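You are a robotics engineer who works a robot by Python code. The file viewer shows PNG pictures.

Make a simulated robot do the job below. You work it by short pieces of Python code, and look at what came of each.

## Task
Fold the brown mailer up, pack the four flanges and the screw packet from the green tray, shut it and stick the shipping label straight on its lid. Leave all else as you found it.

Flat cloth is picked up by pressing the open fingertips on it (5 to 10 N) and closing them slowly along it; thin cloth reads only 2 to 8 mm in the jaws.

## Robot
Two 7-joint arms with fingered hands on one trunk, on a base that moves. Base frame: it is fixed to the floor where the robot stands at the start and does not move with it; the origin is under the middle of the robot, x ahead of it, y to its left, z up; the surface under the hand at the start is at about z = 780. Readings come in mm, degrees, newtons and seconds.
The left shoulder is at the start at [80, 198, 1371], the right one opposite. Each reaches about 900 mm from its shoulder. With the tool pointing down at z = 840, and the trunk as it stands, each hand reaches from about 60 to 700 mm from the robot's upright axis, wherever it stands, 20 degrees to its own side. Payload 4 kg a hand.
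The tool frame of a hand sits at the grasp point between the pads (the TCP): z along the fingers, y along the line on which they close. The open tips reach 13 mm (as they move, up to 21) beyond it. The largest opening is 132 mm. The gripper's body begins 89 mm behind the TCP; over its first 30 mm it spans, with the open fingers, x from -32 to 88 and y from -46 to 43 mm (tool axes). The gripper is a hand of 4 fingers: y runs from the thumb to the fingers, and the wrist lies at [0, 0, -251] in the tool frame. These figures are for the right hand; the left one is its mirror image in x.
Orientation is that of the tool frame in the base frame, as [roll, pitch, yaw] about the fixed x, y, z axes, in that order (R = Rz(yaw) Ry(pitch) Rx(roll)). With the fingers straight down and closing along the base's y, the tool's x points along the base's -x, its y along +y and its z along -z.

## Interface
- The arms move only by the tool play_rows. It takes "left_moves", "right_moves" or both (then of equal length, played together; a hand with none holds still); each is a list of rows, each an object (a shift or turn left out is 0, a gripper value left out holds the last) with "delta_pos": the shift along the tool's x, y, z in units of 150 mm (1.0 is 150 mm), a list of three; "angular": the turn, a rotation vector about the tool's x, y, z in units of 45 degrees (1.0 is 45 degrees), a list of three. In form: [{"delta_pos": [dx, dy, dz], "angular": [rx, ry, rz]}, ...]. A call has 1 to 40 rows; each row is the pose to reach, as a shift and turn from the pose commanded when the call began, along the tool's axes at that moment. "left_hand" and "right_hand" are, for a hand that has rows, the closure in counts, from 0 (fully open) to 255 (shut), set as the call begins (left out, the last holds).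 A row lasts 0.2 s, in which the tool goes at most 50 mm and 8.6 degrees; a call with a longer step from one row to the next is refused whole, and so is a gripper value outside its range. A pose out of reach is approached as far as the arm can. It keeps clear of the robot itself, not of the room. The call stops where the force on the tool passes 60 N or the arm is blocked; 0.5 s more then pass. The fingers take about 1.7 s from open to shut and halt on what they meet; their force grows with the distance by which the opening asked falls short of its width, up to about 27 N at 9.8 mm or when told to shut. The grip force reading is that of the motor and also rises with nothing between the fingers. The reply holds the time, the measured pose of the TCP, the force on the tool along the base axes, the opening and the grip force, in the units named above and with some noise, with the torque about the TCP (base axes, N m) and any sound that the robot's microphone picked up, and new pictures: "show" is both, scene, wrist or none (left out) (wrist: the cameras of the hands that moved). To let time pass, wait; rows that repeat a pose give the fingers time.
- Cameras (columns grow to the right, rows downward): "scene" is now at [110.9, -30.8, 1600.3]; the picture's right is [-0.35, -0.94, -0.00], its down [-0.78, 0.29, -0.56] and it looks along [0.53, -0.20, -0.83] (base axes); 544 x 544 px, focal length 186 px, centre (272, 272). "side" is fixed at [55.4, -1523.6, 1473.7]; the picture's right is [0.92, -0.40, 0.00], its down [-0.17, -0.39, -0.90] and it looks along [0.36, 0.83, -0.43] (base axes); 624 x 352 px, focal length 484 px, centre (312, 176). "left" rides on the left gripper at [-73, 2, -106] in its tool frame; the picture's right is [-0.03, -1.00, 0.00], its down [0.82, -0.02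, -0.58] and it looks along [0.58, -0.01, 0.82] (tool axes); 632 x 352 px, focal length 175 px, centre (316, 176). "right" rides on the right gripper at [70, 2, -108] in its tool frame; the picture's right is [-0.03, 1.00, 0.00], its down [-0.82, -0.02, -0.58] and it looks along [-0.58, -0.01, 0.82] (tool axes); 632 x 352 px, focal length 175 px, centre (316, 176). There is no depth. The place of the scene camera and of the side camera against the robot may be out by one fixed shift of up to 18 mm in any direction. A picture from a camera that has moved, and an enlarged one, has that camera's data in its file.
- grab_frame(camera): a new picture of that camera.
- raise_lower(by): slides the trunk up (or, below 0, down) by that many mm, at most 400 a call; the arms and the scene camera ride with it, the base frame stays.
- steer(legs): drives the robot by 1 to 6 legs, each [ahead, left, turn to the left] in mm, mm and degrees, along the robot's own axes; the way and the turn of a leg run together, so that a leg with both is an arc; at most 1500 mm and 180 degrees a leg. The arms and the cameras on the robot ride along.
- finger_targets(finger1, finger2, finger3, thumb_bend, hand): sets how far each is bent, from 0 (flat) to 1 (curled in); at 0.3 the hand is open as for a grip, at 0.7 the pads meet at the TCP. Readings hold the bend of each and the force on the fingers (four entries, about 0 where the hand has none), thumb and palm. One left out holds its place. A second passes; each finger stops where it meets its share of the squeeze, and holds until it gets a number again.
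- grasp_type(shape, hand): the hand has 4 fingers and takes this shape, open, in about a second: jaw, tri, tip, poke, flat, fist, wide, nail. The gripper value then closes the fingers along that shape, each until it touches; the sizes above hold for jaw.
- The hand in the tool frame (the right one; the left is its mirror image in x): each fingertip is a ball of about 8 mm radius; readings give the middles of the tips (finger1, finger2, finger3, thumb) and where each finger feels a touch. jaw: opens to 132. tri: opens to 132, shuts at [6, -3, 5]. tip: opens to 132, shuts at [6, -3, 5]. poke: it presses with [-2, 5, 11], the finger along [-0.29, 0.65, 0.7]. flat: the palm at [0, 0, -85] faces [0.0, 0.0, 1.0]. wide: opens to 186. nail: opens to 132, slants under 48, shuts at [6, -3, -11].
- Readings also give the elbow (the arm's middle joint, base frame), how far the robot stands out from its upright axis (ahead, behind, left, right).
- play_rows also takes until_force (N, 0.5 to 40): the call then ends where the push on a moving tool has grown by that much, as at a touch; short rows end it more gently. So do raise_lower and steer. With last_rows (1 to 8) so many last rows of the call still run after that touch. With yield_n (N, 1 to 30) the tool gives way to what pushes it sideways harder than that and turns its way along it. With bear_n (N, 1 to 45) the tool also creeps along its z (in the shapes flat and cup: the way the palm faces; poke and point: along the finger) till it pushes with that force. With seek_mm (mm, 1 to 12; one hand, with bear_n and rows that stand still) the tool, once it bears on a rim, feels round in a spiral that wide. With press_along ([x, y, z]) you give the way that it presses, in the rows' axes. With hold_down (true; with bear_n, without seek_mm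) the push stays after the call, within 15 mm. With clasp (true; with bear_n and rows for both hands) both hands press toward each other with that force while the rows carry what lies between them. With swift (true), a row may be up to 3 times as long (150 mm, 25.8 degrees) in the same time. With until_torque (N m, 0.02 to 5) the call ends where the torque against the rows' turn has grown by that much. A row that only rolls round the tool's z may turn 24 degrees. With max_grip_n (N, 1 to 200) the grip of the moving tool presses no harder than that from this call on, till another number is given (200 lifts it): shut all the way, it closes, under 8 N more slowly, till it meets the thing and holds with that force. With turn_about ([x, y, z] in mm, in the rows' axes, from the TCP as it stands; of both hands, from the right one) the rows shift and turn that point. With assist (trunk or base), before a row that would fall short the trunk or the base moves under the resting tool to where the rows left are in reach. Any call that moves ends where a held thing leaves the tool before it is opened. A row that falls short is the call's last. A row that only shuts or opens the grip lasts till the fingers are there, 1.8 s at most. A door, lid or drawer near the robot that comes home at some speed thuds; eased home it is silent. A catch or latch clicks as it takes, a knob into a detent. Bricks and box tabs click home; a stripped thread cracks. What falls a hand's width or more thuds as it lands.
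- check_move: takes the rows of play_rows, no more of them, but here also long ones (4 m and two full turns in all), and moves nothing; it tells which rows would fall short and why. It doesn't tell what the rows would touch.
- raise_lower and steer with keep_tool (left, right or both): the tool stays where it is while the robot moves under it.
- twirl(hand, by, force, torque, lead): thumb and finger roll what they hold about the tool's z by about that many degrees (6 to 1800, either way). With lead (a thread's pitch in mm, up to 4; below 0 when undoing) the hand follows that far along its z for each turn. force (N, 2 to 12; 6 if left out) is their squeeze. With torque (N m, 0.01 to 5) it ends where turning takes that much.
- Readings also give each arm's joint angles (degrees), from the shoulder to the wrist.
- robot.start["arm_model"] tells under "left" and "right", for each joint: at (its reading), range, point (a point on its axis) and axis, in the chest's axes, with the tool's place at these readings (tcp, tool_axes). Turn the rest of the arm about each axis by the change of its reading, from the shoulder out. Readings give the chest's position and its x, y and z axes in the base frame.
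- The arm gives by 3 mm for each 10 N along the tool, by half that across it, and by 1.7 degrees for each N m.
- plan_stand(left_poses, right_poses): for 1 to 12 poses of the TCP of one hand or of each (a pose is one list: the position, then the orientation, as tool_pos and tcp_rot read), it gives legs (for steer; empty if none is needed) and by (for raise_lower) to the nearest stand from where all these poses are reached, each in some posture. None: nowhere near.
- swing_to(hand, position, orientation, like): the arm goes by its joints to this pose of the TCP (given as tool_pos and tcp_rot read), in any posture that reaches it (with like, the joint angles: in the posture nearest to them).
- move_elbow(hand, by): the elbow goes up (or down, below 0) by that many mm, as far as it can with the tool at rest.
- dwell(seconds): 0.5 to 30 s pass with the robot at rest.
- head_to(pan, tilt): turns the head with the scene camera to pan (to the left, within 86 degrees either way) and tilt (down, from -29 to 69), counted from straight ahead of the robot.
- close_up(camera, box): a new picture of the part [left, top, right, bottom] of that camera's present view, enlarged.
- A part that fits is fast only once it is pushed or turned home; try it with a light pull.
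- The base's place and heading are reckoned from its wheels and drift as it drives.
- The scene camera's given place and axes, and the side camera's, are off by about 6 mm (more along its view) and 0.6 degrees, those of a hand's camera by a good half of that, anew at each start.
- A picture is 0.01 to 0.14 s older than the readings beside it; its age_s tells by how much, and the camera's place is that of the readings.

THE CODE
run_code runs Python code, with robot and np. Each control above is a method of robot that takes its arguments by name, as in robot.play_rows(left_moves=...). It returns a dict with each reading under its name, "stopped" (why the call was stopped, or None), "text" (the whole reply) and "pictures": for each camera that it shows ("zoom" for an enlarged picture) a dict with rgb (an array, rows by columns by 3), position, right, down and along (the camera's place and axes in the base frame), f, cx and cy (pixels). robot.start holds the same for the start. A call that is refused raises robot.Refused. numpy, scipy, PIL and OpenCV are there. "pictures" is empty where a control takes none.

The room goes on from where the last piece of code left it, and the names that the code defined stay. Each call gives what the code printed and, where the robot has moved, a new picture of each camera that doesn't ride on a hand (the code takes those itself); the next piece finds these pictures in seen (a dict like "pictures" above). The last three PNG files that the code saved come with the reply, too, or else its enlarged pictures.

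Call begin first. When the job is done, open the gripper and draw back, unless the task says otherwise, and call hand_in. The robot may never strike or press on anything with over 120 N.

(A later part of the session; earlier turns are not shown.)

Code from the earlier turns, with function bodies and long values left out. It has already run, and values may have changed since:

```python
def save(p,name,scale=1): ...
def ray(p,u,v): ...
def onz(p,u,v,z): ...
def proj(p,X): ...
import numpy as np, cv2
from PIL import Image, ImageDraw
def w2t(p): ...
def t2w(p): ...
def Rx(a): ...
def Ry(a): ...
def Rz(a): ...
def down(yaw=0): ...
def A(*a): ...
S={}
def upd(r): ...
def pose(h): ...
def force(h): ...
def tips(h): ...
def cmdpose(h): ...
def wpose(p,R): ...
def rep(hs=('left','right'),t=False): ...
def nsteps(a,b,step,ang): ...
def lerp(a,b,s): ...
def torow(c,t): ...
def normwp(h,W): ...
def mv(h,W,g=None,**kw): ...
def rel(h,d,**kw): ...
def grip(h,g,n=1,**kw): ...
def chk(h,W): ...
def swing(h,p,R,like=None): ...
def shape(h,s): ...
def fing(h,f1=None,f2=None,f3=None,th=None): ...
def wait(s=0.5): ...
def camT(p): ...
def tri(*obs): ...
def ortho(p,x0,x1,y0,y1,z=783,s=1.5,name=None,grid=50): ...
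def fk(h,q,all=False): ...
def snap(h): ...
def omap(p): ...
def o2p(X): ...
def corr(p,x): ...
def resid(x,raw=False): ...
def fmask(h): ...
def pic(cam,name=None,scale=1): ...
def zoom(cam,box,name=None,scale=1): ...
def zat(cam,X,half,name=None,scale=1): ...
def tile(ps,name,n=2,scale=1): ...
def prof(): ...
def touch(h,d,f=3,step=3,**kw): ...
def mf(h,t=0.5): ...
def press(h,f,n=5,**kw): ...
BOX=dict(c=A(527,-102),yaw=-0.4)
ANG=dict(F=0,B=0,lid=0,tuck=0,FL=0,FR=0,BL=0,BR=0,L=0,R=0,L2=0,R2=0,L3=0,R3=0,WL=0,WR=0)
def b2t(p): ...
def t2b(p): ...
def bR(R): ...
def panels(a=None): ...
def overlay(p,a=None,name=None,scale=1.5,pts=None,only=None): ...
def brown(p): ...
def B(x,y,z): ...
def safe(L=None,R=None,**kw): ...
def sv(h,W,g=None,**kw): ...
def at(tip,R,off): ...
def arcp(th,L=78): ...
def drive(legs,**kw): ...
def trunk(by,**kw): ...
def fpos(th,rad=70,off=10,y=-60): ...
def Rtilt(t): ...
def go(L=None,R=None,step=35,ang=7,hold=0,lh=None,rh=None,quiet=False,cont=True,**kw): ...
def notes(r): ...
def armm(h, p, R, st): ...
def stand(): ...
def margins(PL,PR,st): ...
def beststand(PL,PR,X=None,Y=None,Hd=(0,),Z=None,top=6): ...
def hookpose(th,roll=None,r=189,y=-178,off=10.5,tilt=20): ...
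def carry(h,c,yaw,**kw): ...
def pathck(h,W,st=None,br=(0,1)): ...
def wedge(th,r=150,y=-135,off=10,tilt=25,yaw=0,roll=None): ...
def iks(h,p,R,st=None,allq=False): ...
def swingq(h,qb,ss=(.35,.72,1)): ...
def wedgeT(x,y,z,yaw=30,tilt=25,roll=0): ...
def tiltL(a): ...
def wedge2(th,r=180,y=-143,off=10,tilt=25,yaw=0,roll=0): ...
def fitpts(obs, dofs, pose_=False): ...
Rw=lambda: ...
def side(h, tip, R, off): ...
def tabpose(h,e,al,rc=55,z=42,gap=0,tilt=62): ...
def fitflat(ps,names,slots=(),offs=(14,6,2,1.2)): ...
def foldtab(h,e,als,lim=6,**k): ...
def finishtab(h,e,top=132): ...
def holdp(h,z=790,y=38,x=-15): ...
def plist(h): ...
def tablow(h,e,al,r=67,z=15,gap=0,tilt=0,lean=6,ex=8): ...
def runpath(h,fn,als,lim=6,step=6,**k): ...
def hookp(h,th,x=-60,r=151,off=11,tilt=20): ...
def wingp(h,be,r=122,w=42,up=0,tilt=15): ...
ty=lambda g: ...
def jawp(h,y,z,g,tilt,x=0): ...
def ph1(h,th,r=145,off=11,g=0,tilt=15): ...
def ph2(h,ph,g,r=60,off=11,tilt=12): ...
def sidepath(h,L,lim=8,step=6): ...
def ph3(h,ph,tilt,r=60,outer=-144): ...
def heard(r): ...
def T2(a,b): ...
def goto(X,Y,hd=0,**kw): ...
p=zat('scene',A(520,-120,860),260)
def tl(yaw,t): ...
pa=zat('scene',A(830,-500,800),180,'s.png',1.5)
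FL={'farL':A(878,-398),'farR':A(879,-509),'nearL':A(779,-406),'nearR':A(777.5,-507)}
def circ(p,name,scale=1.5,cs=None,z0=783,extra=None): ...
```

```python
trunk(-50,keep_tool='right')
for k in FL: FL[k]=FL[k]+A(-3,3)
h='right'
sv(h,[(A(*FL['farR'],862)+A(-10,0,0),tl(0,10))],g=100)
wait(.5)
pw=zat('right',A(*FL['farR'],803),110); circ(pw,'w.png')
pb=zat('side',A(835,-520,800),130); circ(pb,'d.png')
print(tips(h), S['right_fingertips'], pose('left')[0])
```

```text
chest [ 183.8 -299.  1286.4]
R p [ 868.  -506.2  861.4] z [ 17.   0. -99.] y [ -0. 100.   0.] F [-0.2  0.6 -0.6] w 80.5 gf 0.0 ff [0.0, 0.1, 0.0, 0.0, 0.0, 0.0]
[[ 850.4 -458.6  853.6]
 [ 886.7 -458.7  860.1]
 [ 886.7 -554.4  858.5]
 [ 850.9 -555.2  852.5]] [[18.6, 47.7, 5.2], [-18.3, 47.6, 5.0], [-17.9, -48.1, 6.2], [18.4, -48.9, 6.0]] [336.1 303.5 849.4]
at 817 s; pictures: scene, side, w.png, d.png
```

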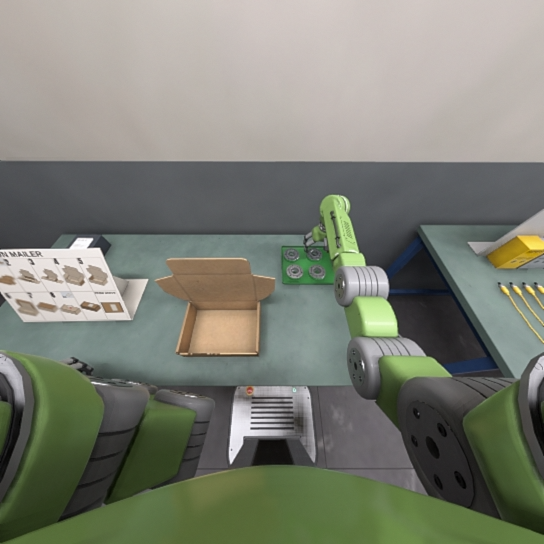

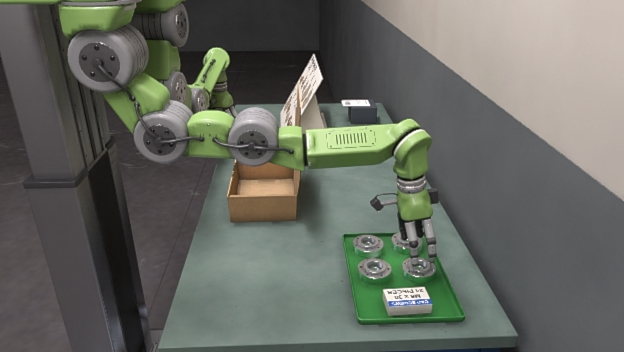

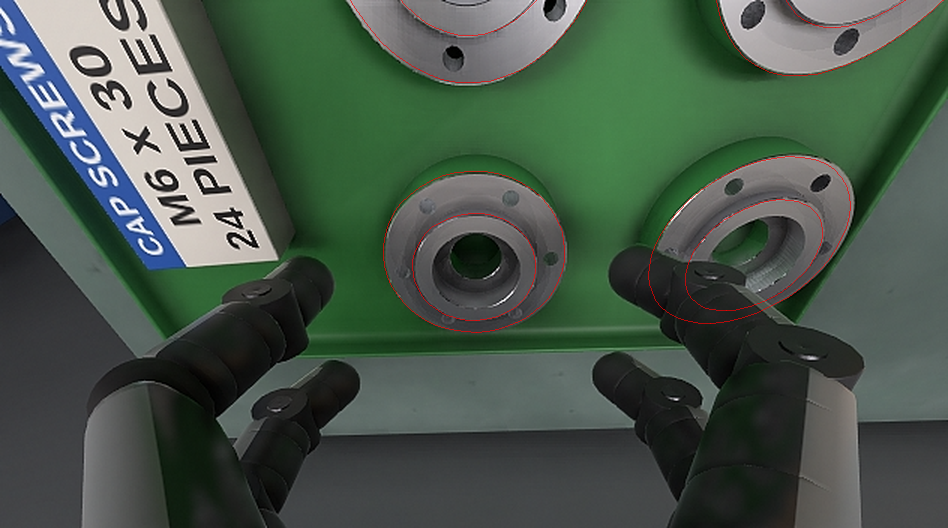

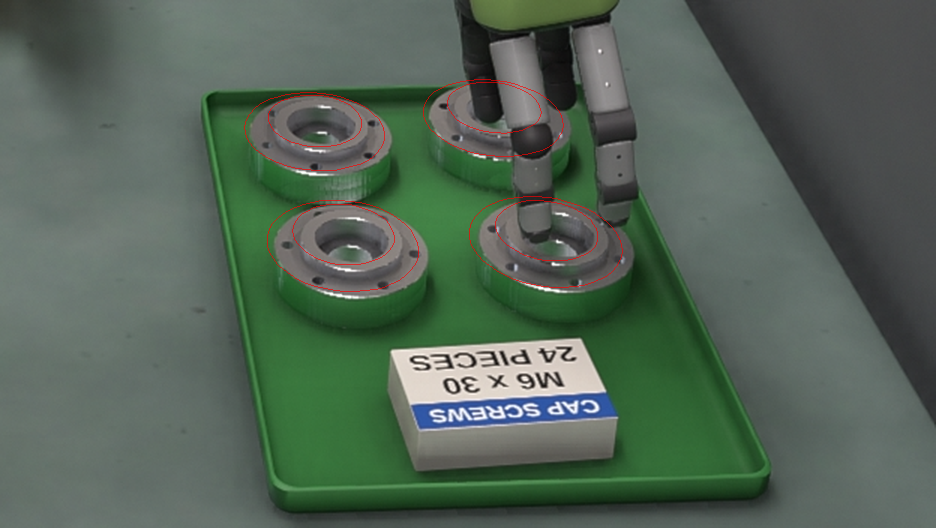

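```python
c=FL['farR']; R=tl(0,7)
sv(h,[(A(*c,835),R)],step=15)
r=sv(h,[(A(*c,799),R)],step=5,until_force=6)
print(tips(h))
grip(h,255,4,max_grip_n=22); print(S['right_fingertips'],S['right_touch'])
r=sv(h,[(A(*c,830),R)],step=8,hold=3); print(S['right_fingertips'],S['right_touch'],mf(h))
pw=pic('right','w.png',1.5)
pb=zat('side',A(870,-520,830),80,'d.png',1.5)
```

```text
R p [ 875.8 -504.3  835.8] z [ 12.   0. -99.] y [ -0. 100.   0.] F [0.1 0.1 0.1] w 80.5 gf 0.0 ff [0.0, 0.0, 0.1, 0.2, 0.0, 0.2]
R p [ 877.8 -506.6  801.9] z [ 12.   0. -99.] y [ -0. 100.   0.] F [ 0.5 -0.9  1.8] w 80.4 gf 0.1 ff [2.3, 0.1, 0.0, 0.0, 0.1, 0.0]
[[ 860.  -458.9  794.6]
 [ 896.6 -459.   799.4]
 [ 896.4 -554.7  797.8]
 [ 860.3 -555.5  793.5]]
R p [ 877.6 -505.6  800.7] z [ 12.   1. -99.] y [ -0. 100.   1.] F [1.1 1.8 2.1] w 60.5 gf 21.8 ff [20.5, 17.6, 16.4, 0.0, 16.9, 0.0]
[[18.0, 40.2, 5.0], [-18.5, 39.3, 4.9], [-17.8, -37.0, 5.6], [19.4, -37.9, 4.6]] [[18.2, 36.5, 7.2], [-15.9, 34.7, 4.8], [-15.9, -31.3, 4.7], [17.7, -33.0, 4.6]]
R p [ 876.  -505.9  828.6] z [ 12.  -1. -99.] y [ -0. 100.  -1.] F [-0.  -0.2 -1.5] w 60.0 gf 22.4 ff [20.2, 20.0, 18.4, 0.0, 19.8, 0.1]
[[18.0, 40.2, 5.0], [-18.5, 39.3, 4.9], [-17.3, -36.2, 5.3], [19.3, -36.8, 5.1]] [[15.7, 34.6, 4.9], [-15.9, 35.1, 4.3], [-15.1, -32.2, 5.6], [16.4, -33.9, 4.4]] [-0.3 -0.2 -2. ]
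at 824 s; pictures: scene, side, w.png, d.png
```

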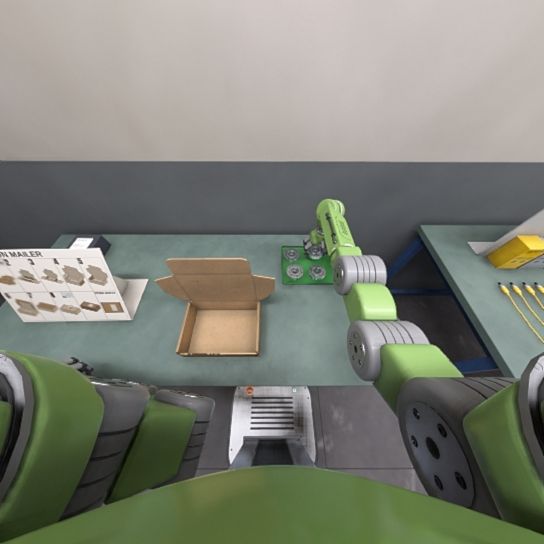

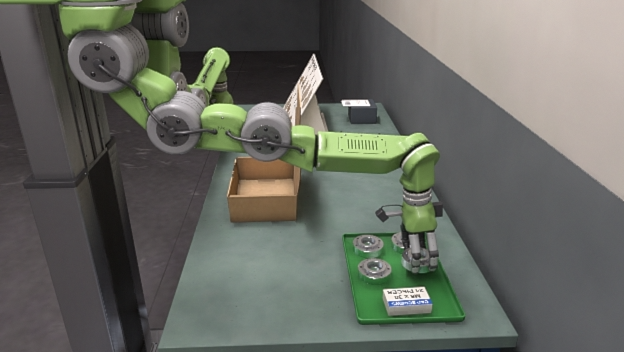

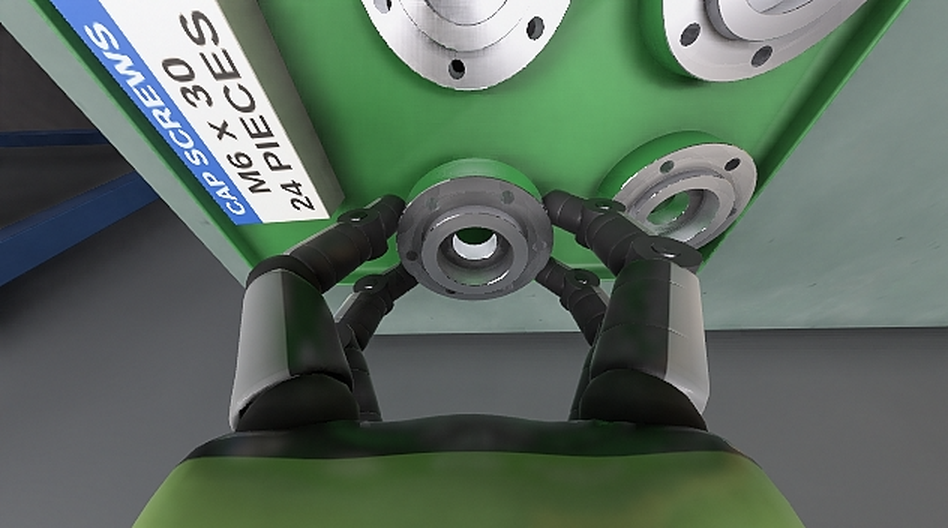

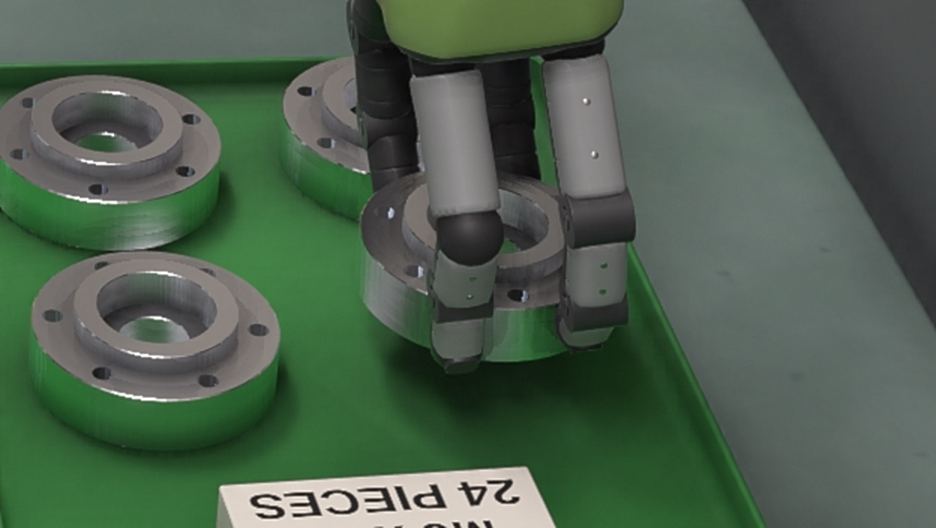

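```python
def toB(R):
    p,_=cmdpose('right')
    sv('right',[(A(p[0],p[1],870),R),(A(690,-490,900),R)],step=25)
    s=stand(); drive([[float(30-s[0]),0,float(-s[2])],[0,float(-210-s[1]),0]]); rep('right')
toB(R)
ps=zat('scene',A(515,-120,860),240); overlay(ps,name='ov.png',scale=1.5,only=['base','F','B','lid','WL','WR','tuck','L2','R2'])
print(stand())
```

```text
R p [ 689.7 -490.2  900.6] z [ 13.  -1. -99.] y [ -0. 100.  -1.] F [ 0.4  0.7 -1.5] w 60.0 gf 21.4 ff [21.0, 20.5, 19.6, 0.1, 20.0, 0.0]
robot [  32.  -213.1] -20.0
R p [ 539.9 -400.9  900.1] z [ 12.  -1. -99.] y [ -0. 100.  -1.] F [ 1.   0.7 -1.9] w 60.0 gf 22.1 ff [21.1, 20.5, 19.6, 0.1, 20.0, 0.1]
[  34.9 -210.6    0.4 1277.3]
at 830 s; pictures: scene, side, ov.png
```

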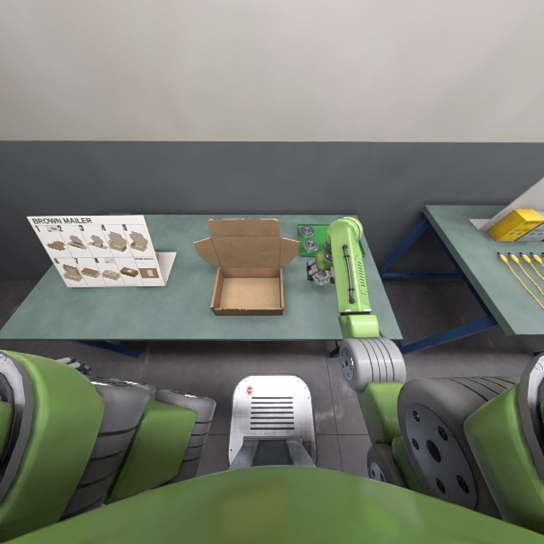

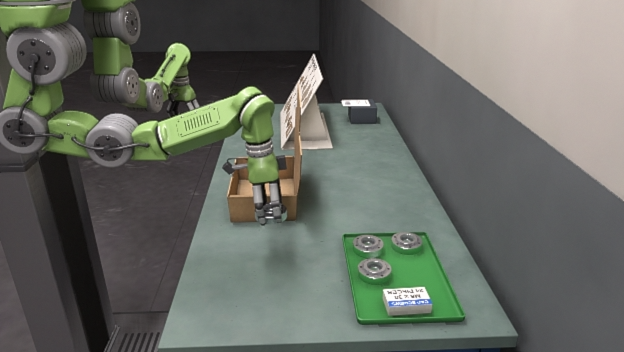

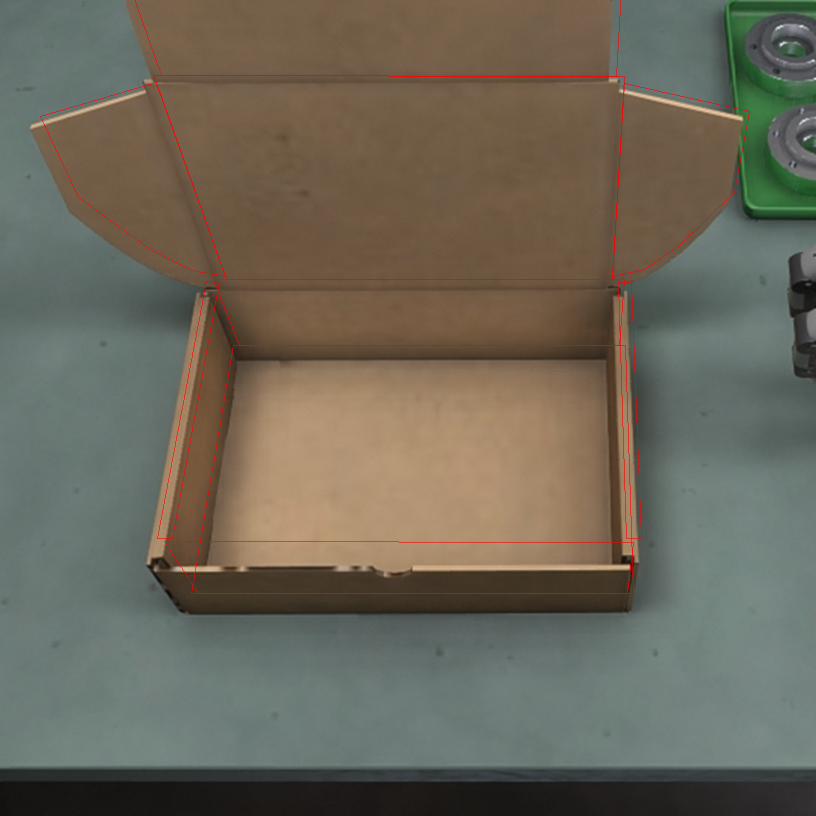

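```python
s=1.5
for n,(u,v),z in (('floor BL',(233,360),783.5),('floor BR',(607,359),783.5),('front bottom L',(186,613),780),('front bottom R',(629,611),780),('Fwall top L',(163,568),860),('Fwall top R',(630,567),860),('hinge L',(218,289),860),('hinge R',(610,288),860),('Lwall front outer',(148,560),861),('Lwall front inner',(165,558),861),('Rwall front inner',(621,557),861),('Rwall front outer',(638,557),861),('Lwall back outer',(198,293),861),('Rwall back outer',(626,292),861)):
    print(n,onz(ps,u/s,v/s,z))
pb=zat('side',A(515,-120,900),200,'d.png',1.5)
overlay(pb,name='d.png',scale=1.5,only=['base','F','B','lid','WL','WR','tuck','L2','R2'])
```

```text
floor BL [596.   12.3 783.5]
floor BR [ 597.3 -241.2  783.5]
front bottom L [419.4  15.9 780. ]
front bottom R [ 421.  -250.9  780. ]
Fwall top L [415.5   8.1 860. ]
Fwall top R [ 416.4 -247.4  860. ]
hinge L [601.4   6.  860. ]
hinge R [ 602.6 -240.6  860. ]
Lwall front outer [419.7  16.8 861. ]
Lwall front inner [420.9   7.7 861. ]
Rwall front inner [ 421.8 -242.5  861. ]
Rwall front outer [ 421.9 -251.9  861. ]
Lwall back outer [597.6  17.7 861. ]
Rwall back outer [ 598.9 -250.5  861. ]
at 830 s; pictures: d.png
```

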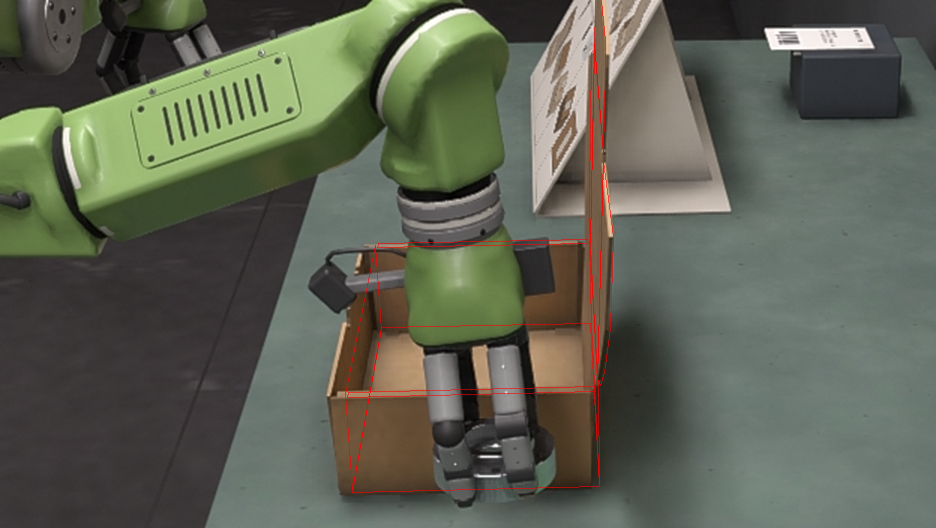

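```python
BOX['c']=A(509.7,-117.3); BOX['yaw']=0.3; ANG.update(F=87,B=88,lid=0)
R=bR(tl(0,7))
sv(h,[(B(0,-200,900),R),(B(10,0,900),R),(B(38,52,895),R)],step=25)
pw=pic('right'); overlay(pw,name='w.png',scale=1.5,only=['base','F','B','L2','R2'])
r=sv(h,[(B(42,54,830),R)],step=6,until_force=4)
if not r['stopped']: r=sv(h,[(B(43,54,795),R)],step=3,until_force=3)
print(t2b(pose(h)[0]))
pw=pic('right','w2.png',1.5)
pb=zat('side',A(515,-120,900),200,'d.png',1.5)
```

```text
R p [548.2 -64.3 895. ] z [ 12.  -0. -99.] y [ -0. 100.  -0.] F [-0.2  1.2 -2. ] w 59.7 gf 22.2 ff [22.1, 20.7, 21.7, 0.0, 19.6, 0.1]
R p [551.9 -61.7 830.4] z [ 13.  -0. -99.] y [ -0. 100.  -0.] F [ 0.2  0.2 -2.1] w 59.7 gf 21.6 ff [22.2, 20.6, 21.5, 0.0, 19.8, 0.1]
  >> STOPPED: stopped in row 12 (right hand): the force on the tool changed by as much as was asked; the commanded pose now 
R p [551.4 -61.8 799.6] z [ 12.   0. -99.] y [ -1. 100.   0.] F [ 0.3 -1.1 -1.8] w 59.7 gf 21.7 ff [23.1, 20.5, 22.4, 0.0, 19.9, 0.0]
[ 42.   55.3 799.6]
at 840 s; pictures: scene, side, w.png, w2.png, d.png
```

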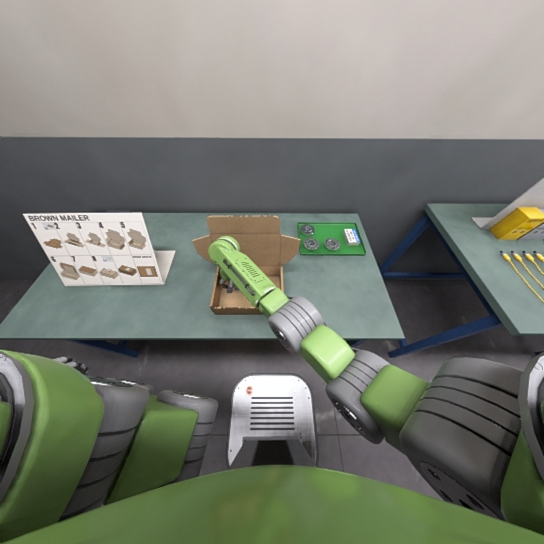

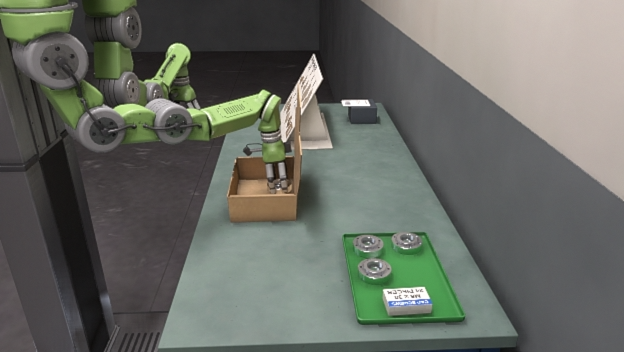

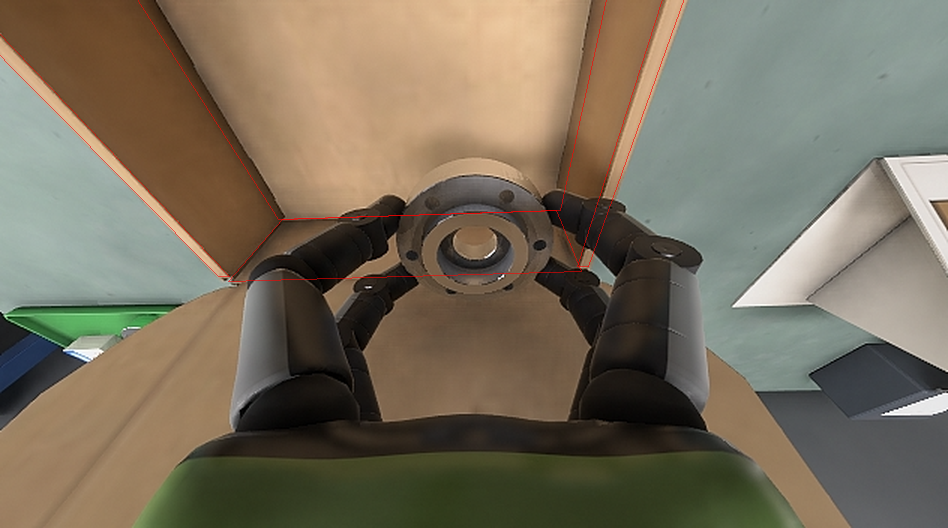

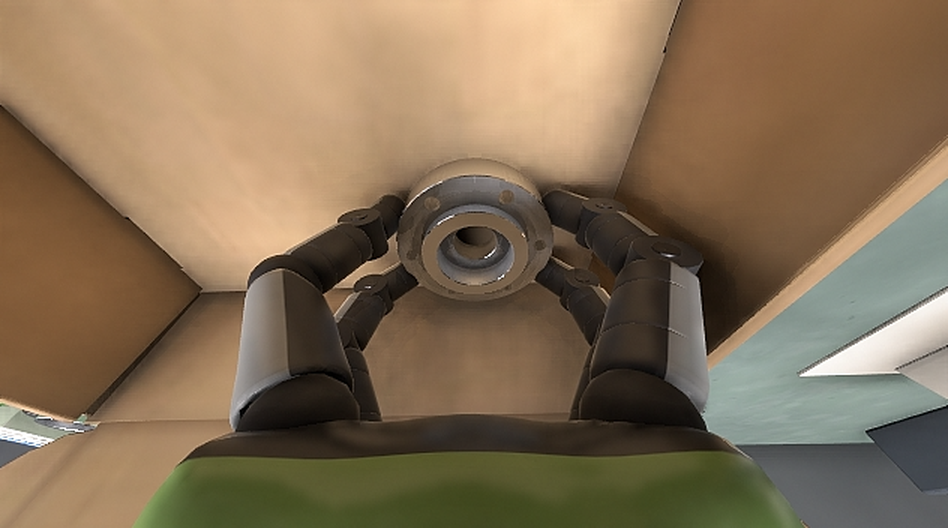

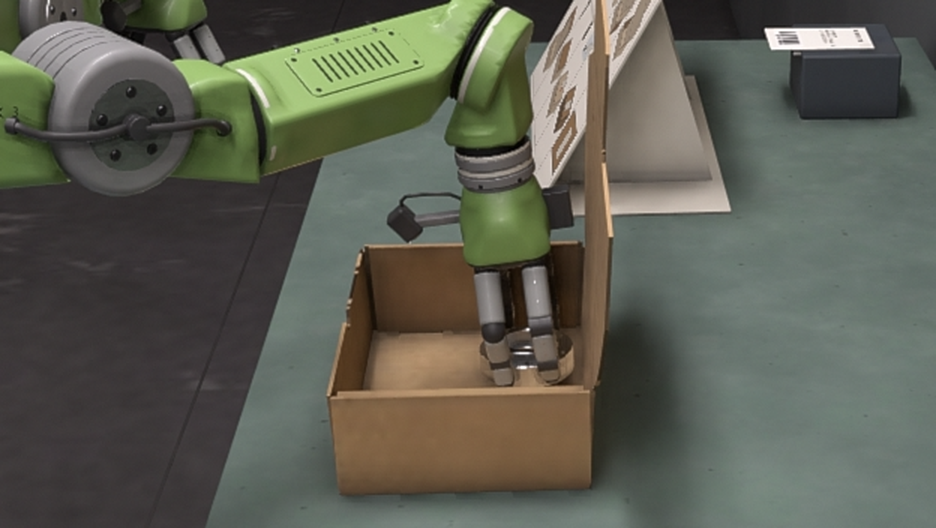

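```python
def release(g=112):
    p,R=cmdpose('right'); grip('right',g,4)
    sv('right',[(p+A(0,0,35),R)],step=7); sv('right',[(A(p[0]-8,p[1],895),R)],step=20)
release()
pw=pic('right'); circ(pw,'w2.png',cs=[B(43,55,0)],extra=[[B(87.5,125,783),B(87.5,-125,783),B(-87.5,-125,783),B(-87.5,125,783)]])
def toT(R=None):
    _,R0=cmdpose('right'); R=R0 if R is None else R
    sv('right',[(B(0,-100,900),R0),(A(520,-400,900),R0)],step=30)
    s=stand(); drive([[0,float(-300-s[1]),float(-s[2])],[float(185-s[0]),0,0]]); rep('right')
toT()
sv(h,[(A(*FL['nearR'],862)+A(-10,0,0),tl(0,0))],g=100)
wait(.5)
pw=zat('right',A(*FL['nearR'],803),110); circ(pw,'w.png')
```

```text
R p [551.3 -61.7 799.5] z [ 13.   0. -99.] y [ -0. 100.  -0.] F [-0.   0.3  0.1] w 74.5 gf 0.1 ff [0.0, 0.1, 0.0, 0.1, 0.0, 0.1]
R p [551.4 -61.5 834.4] z [ 13.   0. -99.] y [ -0. 100.  -0.] F [ 0.5 -0.4  0.8] w 74.5 gf 0.1 ff [0.1, 0.1, 0.0, 0.0, 0.0, 0.0]
R p [544.9 -62.9 893.6] z [ 12.   0. -99.] y [ -1. 100.   0.] F [ 0.5 -0.4 -0.3] w 74.5 gf 0.2 ff [0.0, 0.0, 0.1, 0.1, 0.1, 0.0]
R p [ 520.7 -399.1  900.8] z [ 12.   0. -99.] y [ -1. 100.   0.] F [0.3 0.  0.5] w 74.5 gf 0.0 ff [0.0, 0.1, 0.0, 0.1, 0.1, 0.1]
robot [ 182.2 -303.8] -20.6
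R p [ 671.8 -489.6  900.5] z [ 12.   0. -99.] y [ -1. 100.  -0.] F [-0.2 -0.3 -0.4] w 74.5 gf 0.0 ff [0.1, 0.0, 0.1, 0.0, 0.0, 0.0]
R p [ 763.6 -504.4  861. ] z [  -1.    0. -100.] y [  0. 100.   0.] F [-0.4  0.6  0.3] w 78.9 gf 0.0 ff [0.1, 0.0, 0.0, 0.0, 0.0, 0.0]
at 852 s; pictures: scene, side, w2.png, w.png
```

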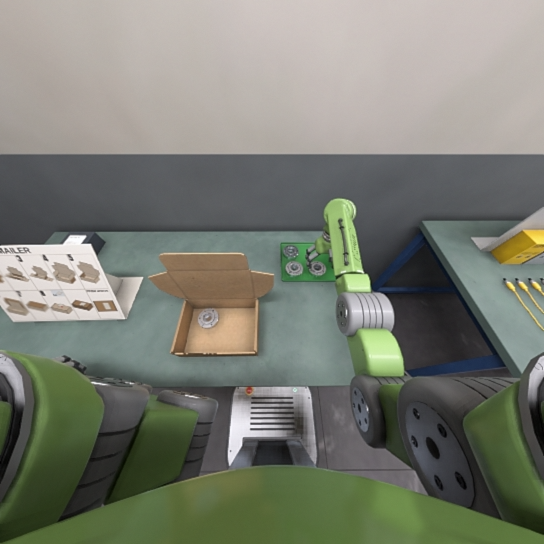

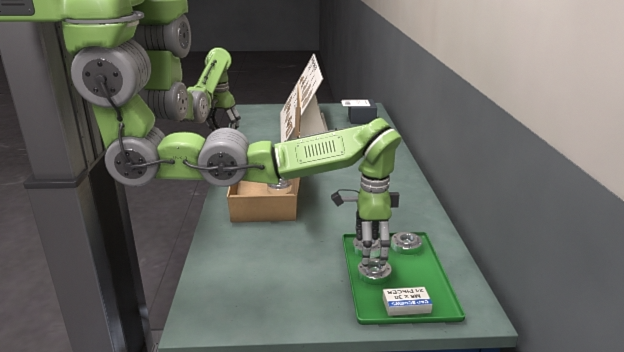

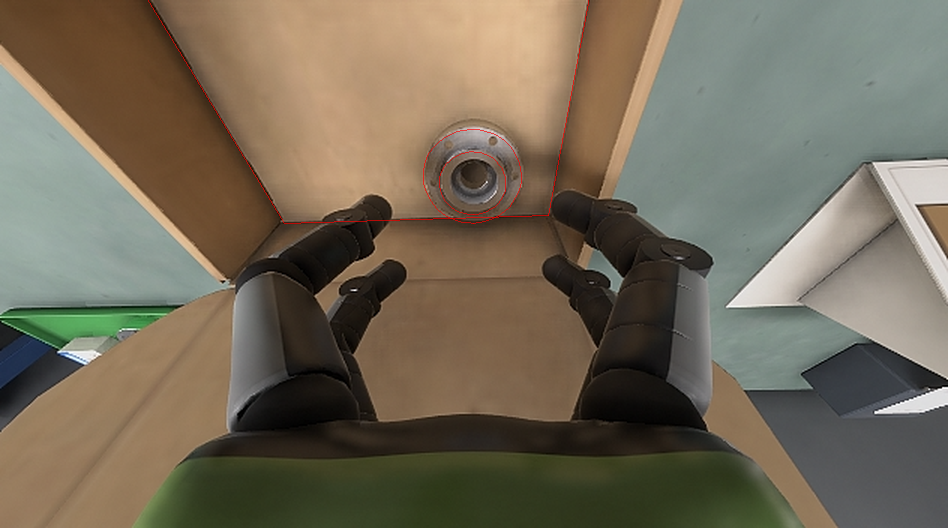

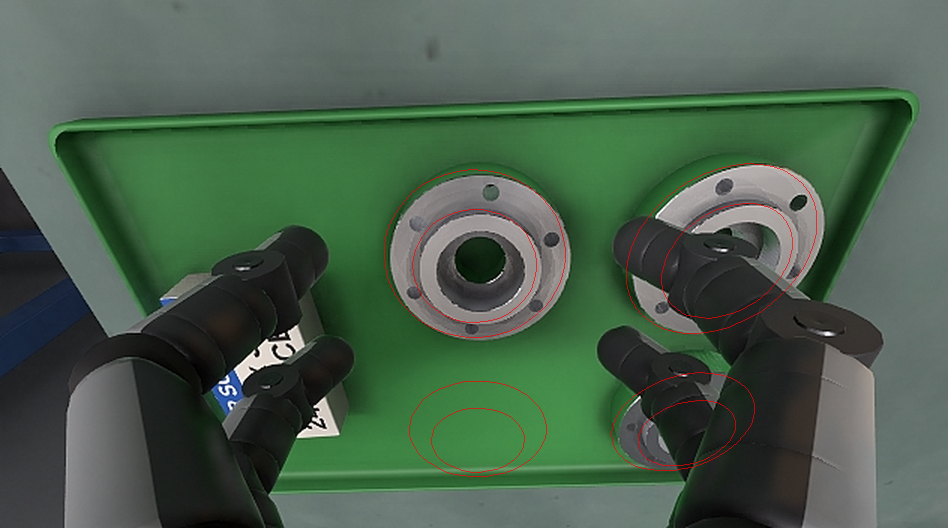

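```python
def pickf(c,R,z=799.5):
    sv('right',[(A(*c,835),R)],step=15)
    r=sv('right',[(A(*c,z),R)],step=5,until_force=6)
    if pose('right')[0][2]>z+4: raise RuntimeError('early touch')
    grip('right',255,4,max_grip_n=22)
    r=sv('right',[(A(*c,830),R)],step=8,hold=3); print(S['right_fingertips'],mf('right'))
    if not 55<S['right_grip_width']<66 or mf('right')[2]>-1: raise RuntimeError('grip?')
for k in FL: FL[k]=FL[k]+A(1,1.5)
R=tl(0,0)
pickf(FL['nearR'],R)
toB(R)
IN=lambda:[[B(87.5,125,783),B(87.5,-125,783),B(-87.5,-125,783),B(-87.5,125,783)],[B(89,125,861),B(89,-125,861),B(-89,-125,861),B(-89,125,861)]]
R=bR(R)
sv(h,[(B(0,-200,900),R),(B(-10,0,900),R),(B(-36,52,895),R)],step=25); wait(.5)
pw=pic('right'); circ(pw,'w.png',cs=[B(43,55,0)],extra=IN())
```

```text
R p [ 774.9 -502.9  834.3] z [  -0.    0. -100.] y [  0. 100.   0.] F [-0.7  0.6  0.2] w 78.9 gf 0.0 ff [0.0, 0.0, 0.0, 0.0, 0.0, 0.0]
R p [ 774.  -503.1  799.8] z [  -0.    0. -100.] y [  0. 100.   0.] F [0.8 0.3 0.4] w 78.9 gf 0.1 ff [0.0, 0.0, 0.0, 0.0, 0.0, 0.1]
R p [ 773.9 -503.2  799.5] z [  -0.    0. -100.] y [  0. 100.   0.] F [-0.8 -0.5  0.6] w 58.8 gf 21.9 ff [19.3, 20.7, 20.2, 0.0, 20.1, 0.0]
R p [ 775.7 -502.7  830. ] z [  -0.    0. -100.] y [  0. 100.   0.] F [-0.1  0.4 -2.3] w 58.8 gf 21.8 ff [19.3, 20.8, 20.3, 0.0, 20.2, 0.0]
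[[18.2, 37.1, 5.1], [-17.9, 38.8, 4.6], [-18.2, -39.2, 6.0], [19.2, -36.4, 5.3]] [-0.   0.1 -1.6]
R p [ 689.3 -490.1  900.8] z [   0.    0. -100.] y [  0. 100.   0.] F [-0.6  0.4 -0.9] w 58.9 gf 21.9 ff [19.4, 20.9, 20.4, 0.0, 20.4, 0.0]
robot [  27.7 -213.1] -20.4
R p [ 535.4 -401.1  901.1] z [  -0.   -0. -100.] y [  0. 100.  -0.] F [ 0.2 -0.2 -2. ] w 58.9 gf 22.3 ff [19.5, 21.0, 20.6, 0.0, 20.5, 0.0]
R p [472.3 -64.  893.4] z [  -0.   -0. -100.] y [ -0. 100.  -0.] F [ 1.1  0.5 -1. ] w 58.8 gf 21.8 ff [20.0, 20.9, 21.6, 0.0, 20.5, 0.0]
at 868 s; pictures: scene, side, w.png
```

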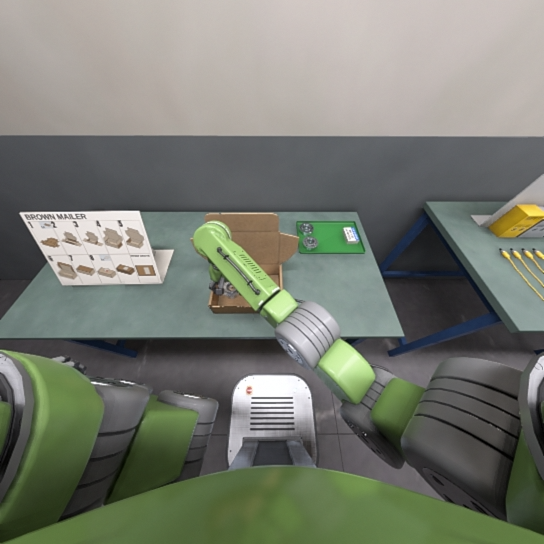

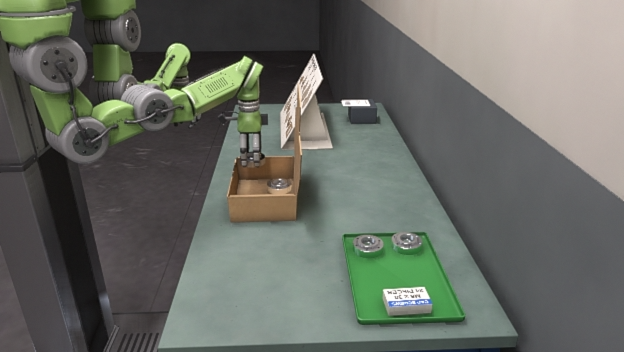

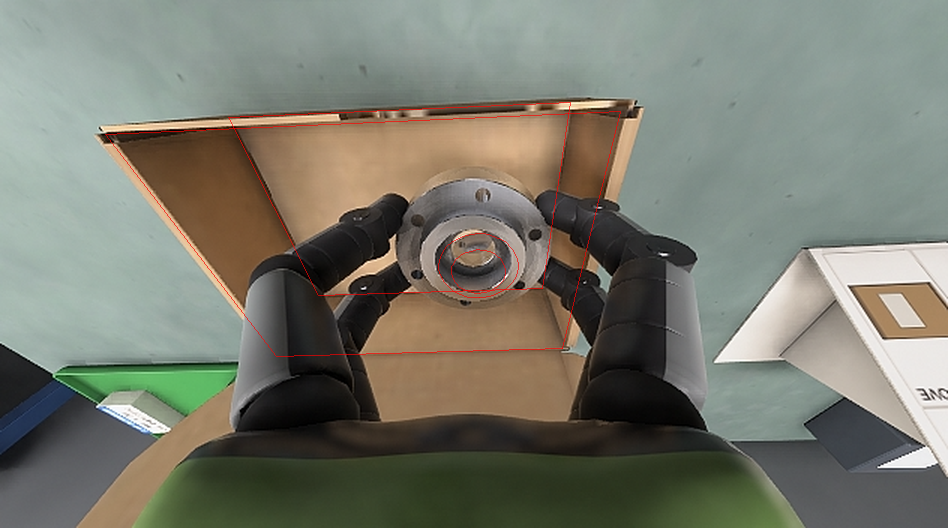

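```python
r=sv(h,[(B(-36,54,830),R)],step=6,until_force=4)
if not r['stopped']: r=sv(h,[(B(-35.5,54,794),R)],step=3,until_force=3)
print(t2b(pose(h)[0]))
if pose(h)[0][2]<803:
    release()
    pw=pic('right'); circ(pw,'w2.png',cs=[B(43,55,0),B(-36,55,0)],extra=IN())
    toT()
    sv(h,[(A(*FL['nearL'],862)+A(-10,-5,0),tl(0,0))],g=108)
    wait(.5)
    pw=zat('right',A(*FL['nearL'],803),110); circ(pw,'w.png')
```

```text
R p [472.9 -63.6 831.1] z [   0.   -0. -100.] y [ -1. 100.  -0.] F [ 0.8  0.3 -1.6] w 58.8 gf 21.8 ff [21.0, 20.8, 21.8, 0.0, 21.2, 0.1]
  >> STOPPED: stopped in row 13 (right hand): the force on the tool changed by as much as was asked; the commanded pose now 
R p [474.4 -65.1 798.9] z [   0.   -0. -100.] y [ -1. 100.  -0.] F [ 0.4 -0.2 -0.6] w 58.8 gf 21.8 ff [20.9, 21.0, 22.0, 0.0, 21.2, 0.1]
[-35.   52.4 798.9]
R p [474.4 -65.1 799. ] z [   0.   -0. -100.] y [ -1. 100.  -0.] F [0.1 0.3 0.5] w 74.5 gf 0.2 ff [0.1, 0.1, 0.0, 0.0, 0.0, 0.0]
R p [474.5 -64.2 834.2] z [   0.   -0. -100.] y [ -1. 100.  -0.] F [0.4 0.  0.1] w 74.5 gf 0.0 ff [0.1, 0.0, 0.0, 0.1, 0.1, 0.0]
R p [466.9 -66.  895.2] z [   0.   -0. -100.] y [ -1. 100.  -0.] F [-0.5 -0.2  0.6] w 74.5 gf 0.2 ff [0.0, 0.0, 0.1, 0.1, 0.0, 0.0]
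R p [ 519.5 -399.1  899.1] z [   0.    0. -100.] y [ -1. 100.  -0.] F [-0.2  0.  -0.7] w 74.5 gf 0.0 ff [0.0, 0.1, 0.0, 0.0, 0.1, 0.0]
robot [ 178.  -294.6] -20.0
R p [ 670.  -483.4  898.3] z [   0.   -0. -100.] y [ -1. 100.  -0.] F [ 0.1 -0.4 -0.4] w 74.5 gf 0.0 ff [0.0, 0.0, 0.0, 0.0, 0.0, 0.0]
R p [ 767.5 -406.7  863.3] z [  -0.   -0. -100.] y [ -0. 100.   0.] F [0.6 0.1 0.2] w 76.0 gf 0.0 ff [0.0, 0.0, 0.0, 0.0, 0.1, 0.1]
at 888 s; pictures: scene, side, w2.png, w.png
```

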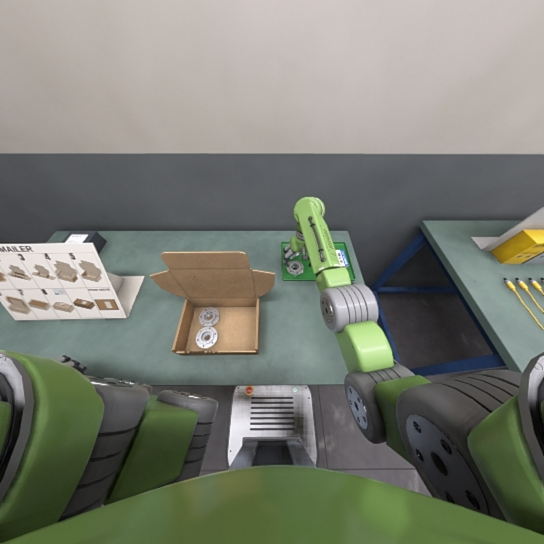

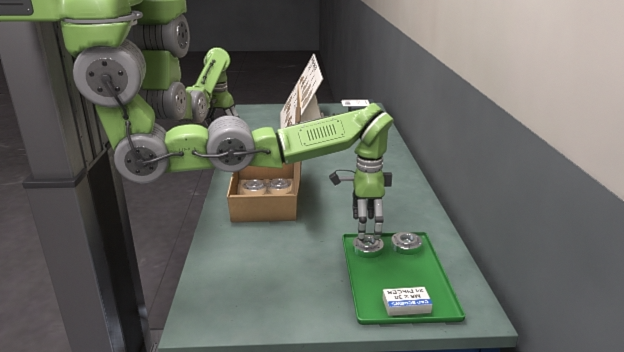

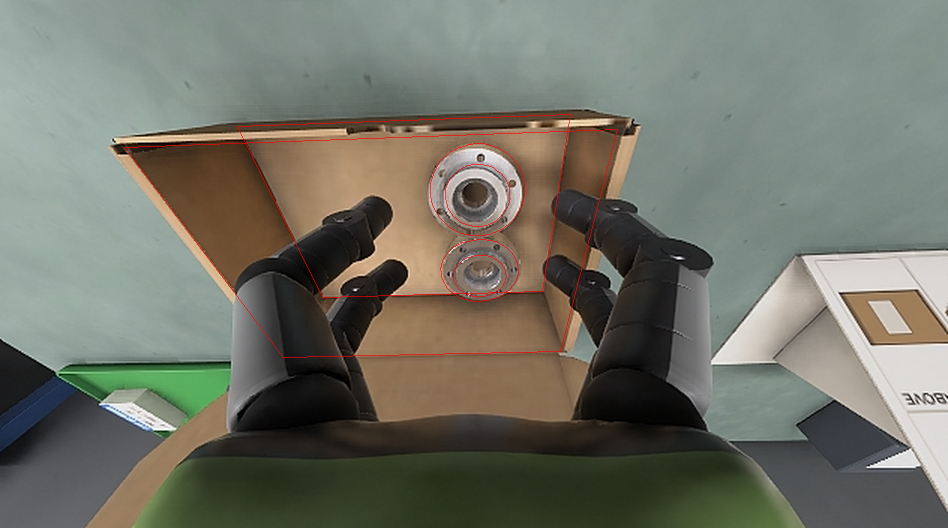

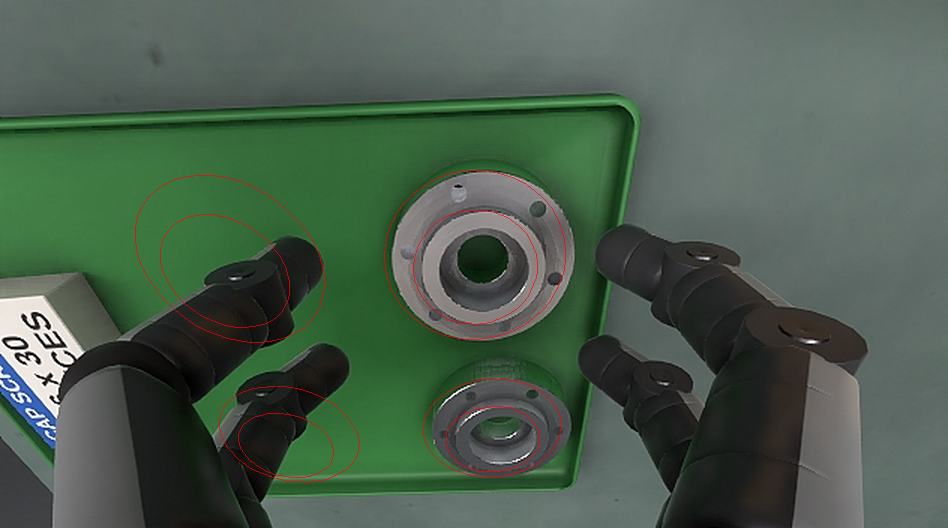

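```python
for k in FL: FL[k]=FL[k]+A(0.5,2.5)
print(FL)
pw=pic('right')
ortho(pw,700,960,-470,-320,z=793,s=3.5,name='o1.png',grid=20)
ps=zat('scene',A(830,-400,800),130); 
ortho(ps,700,960,-470,-320,z=793,s=3.5,name='o2.png',grid=20)
```

```text
{'farL': array([ 876.5, -391. ]), 'farR': array([ 877.5, -502. ]), 'nearL': array([ 777.5, -399. ]), 'nearR': array([ 776., -500.])}
at 888 s; pictures: o1.png, o2.png
```

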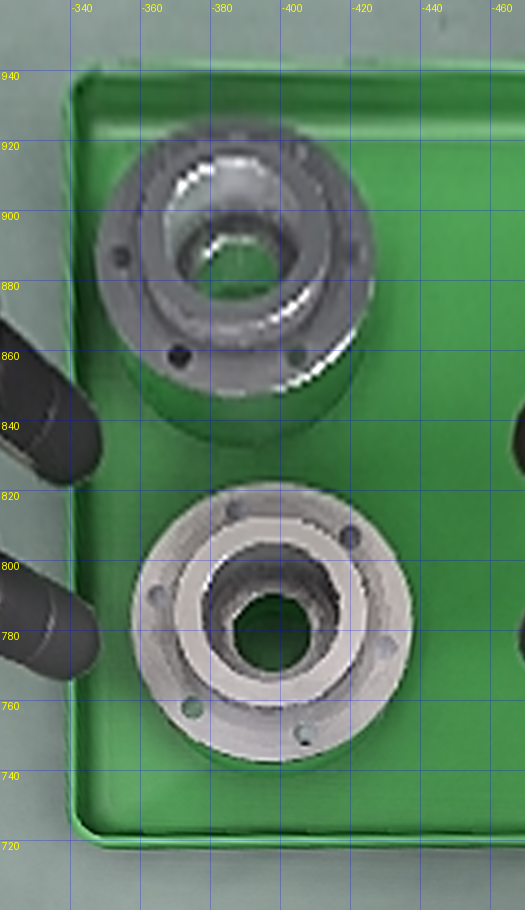

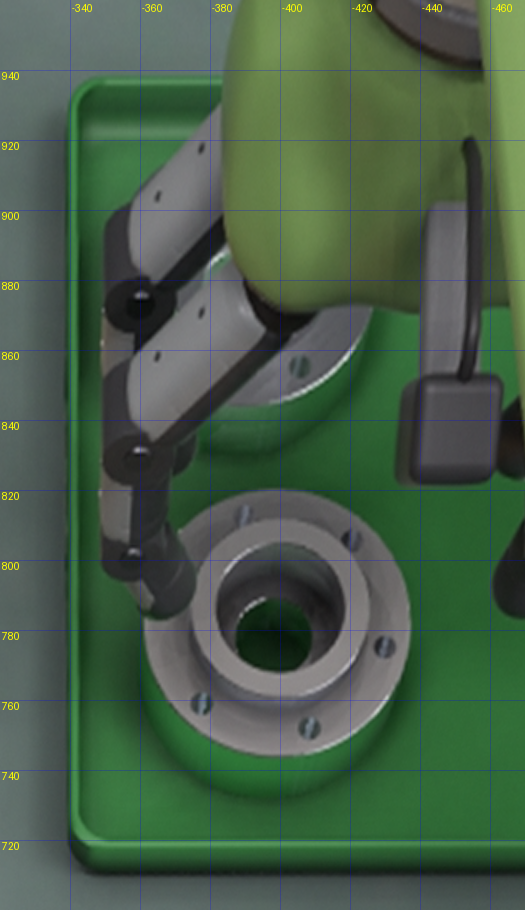

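```python
R=tl(0,7); grip(h,100,2); grip(h,113,2)
pickf(FL['nearL']+A(-1,-1),R,z=800.5)
toB(R)
R=bR(R)
sv(h,[(B(0,-200,900),R),(B(20,-60,900),R),(B(38,-38,895),R)],step=25); wait(.5)
pw=pic('right'); circ(pw,'w.png',cs=[B(43,55,0),B(-36,55,0)],extra=IN())
```

```text
R p [ 765.9 -406.4  862.9] z [   0.    0. -100.] y [ -0. 100.   0.] F [-0.2  1.2  0.3] w 79.4 gf 0.0 ff [0.0, 0.0, 0.1, 0.0, 0.0, 0.0]
R p [ 765.8 -406.5  862.9] z [   0.    0. -100.] y [ -0. 100.   0.] F [0.1 0.9 0.8] w 73.1 gf 0.1 ff [0.0, 0.1, 0.1, 0.0, 0.1, 0.0]
R p [ 775.4 -399.4  837.2] z [ 12.   0. -99.] y [ -0. 100.   0.] F [ 0.3 -0.8  0.4] w 73.5 gf 0.1 ff [0.0, 0.1, 0.0, 0.0, 0.0, 0.0]
R p [ 777.5 -401.2  799.3] z [ 12.   1. -99.] y [ -0. 100.   1.] F [1.3 0.9 3.4] w 73.6 gf 0.1 ff [3.3, 0.0, 0.0, 0.0, 0.0, 0.0]
R p [ 777.8 -400.9  799.4] z [ 12.   1. -99.] y [ -0. 100.   1.] F [0.1 1.3 3.1] w 58.9 gf 22.2 ff [22.2, 18.7, 18.0, 0.1, 18.8, 0.0]
R p [ 776.1 -400.1  830.2] z [ 12.  -1. -99.] y [ -0. 100.  -1.] F [ 0.4 -0.  -2. ] w 58.8 gf 22.0 ff [20.2, 18.8, 18.8, 0.0, 19.1, 0.0]
[[18.2, 43.5, 4.3], [-17.8, 40.3, 5.7], [-17.9, -34.3, 4.8], [19.6, -36.3, 5.1]] [-0.4  0.  -2. ]
R p [ 689.3 -489.   901. ] z [ 12.  -1. -99.] y [ -0. 100.  -1.] F [-0.8  0.1 -2.4] w 58.8 gf 21.9 ff [20.5, 19.3, 19.1, 0.0, 19.3, 0.1]
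robot [  29.4 -212.5] -20.4
R p [ 540.1 -405.2  900.8] z [ 12.  -1. -99.] y [  0. 100.  -1.] F [ 0.4  0.3 -1.9] w 58.8 gf 22.3 ff [20.4, 20.1, 19.2, 0.1, 20.4, 0.0]
R p [ 548.5 -153.7  893.6] z [ 12.  -0. -99.] y [ -0. 100.  -0.] F [-0.1 -0.  -1.3] w 58.8 gf 22.1 ff [20.8, 20.5, 19.4, 0.0, 20.7, 0.0]
at 905 s; pictures: scene, side, w.png
```

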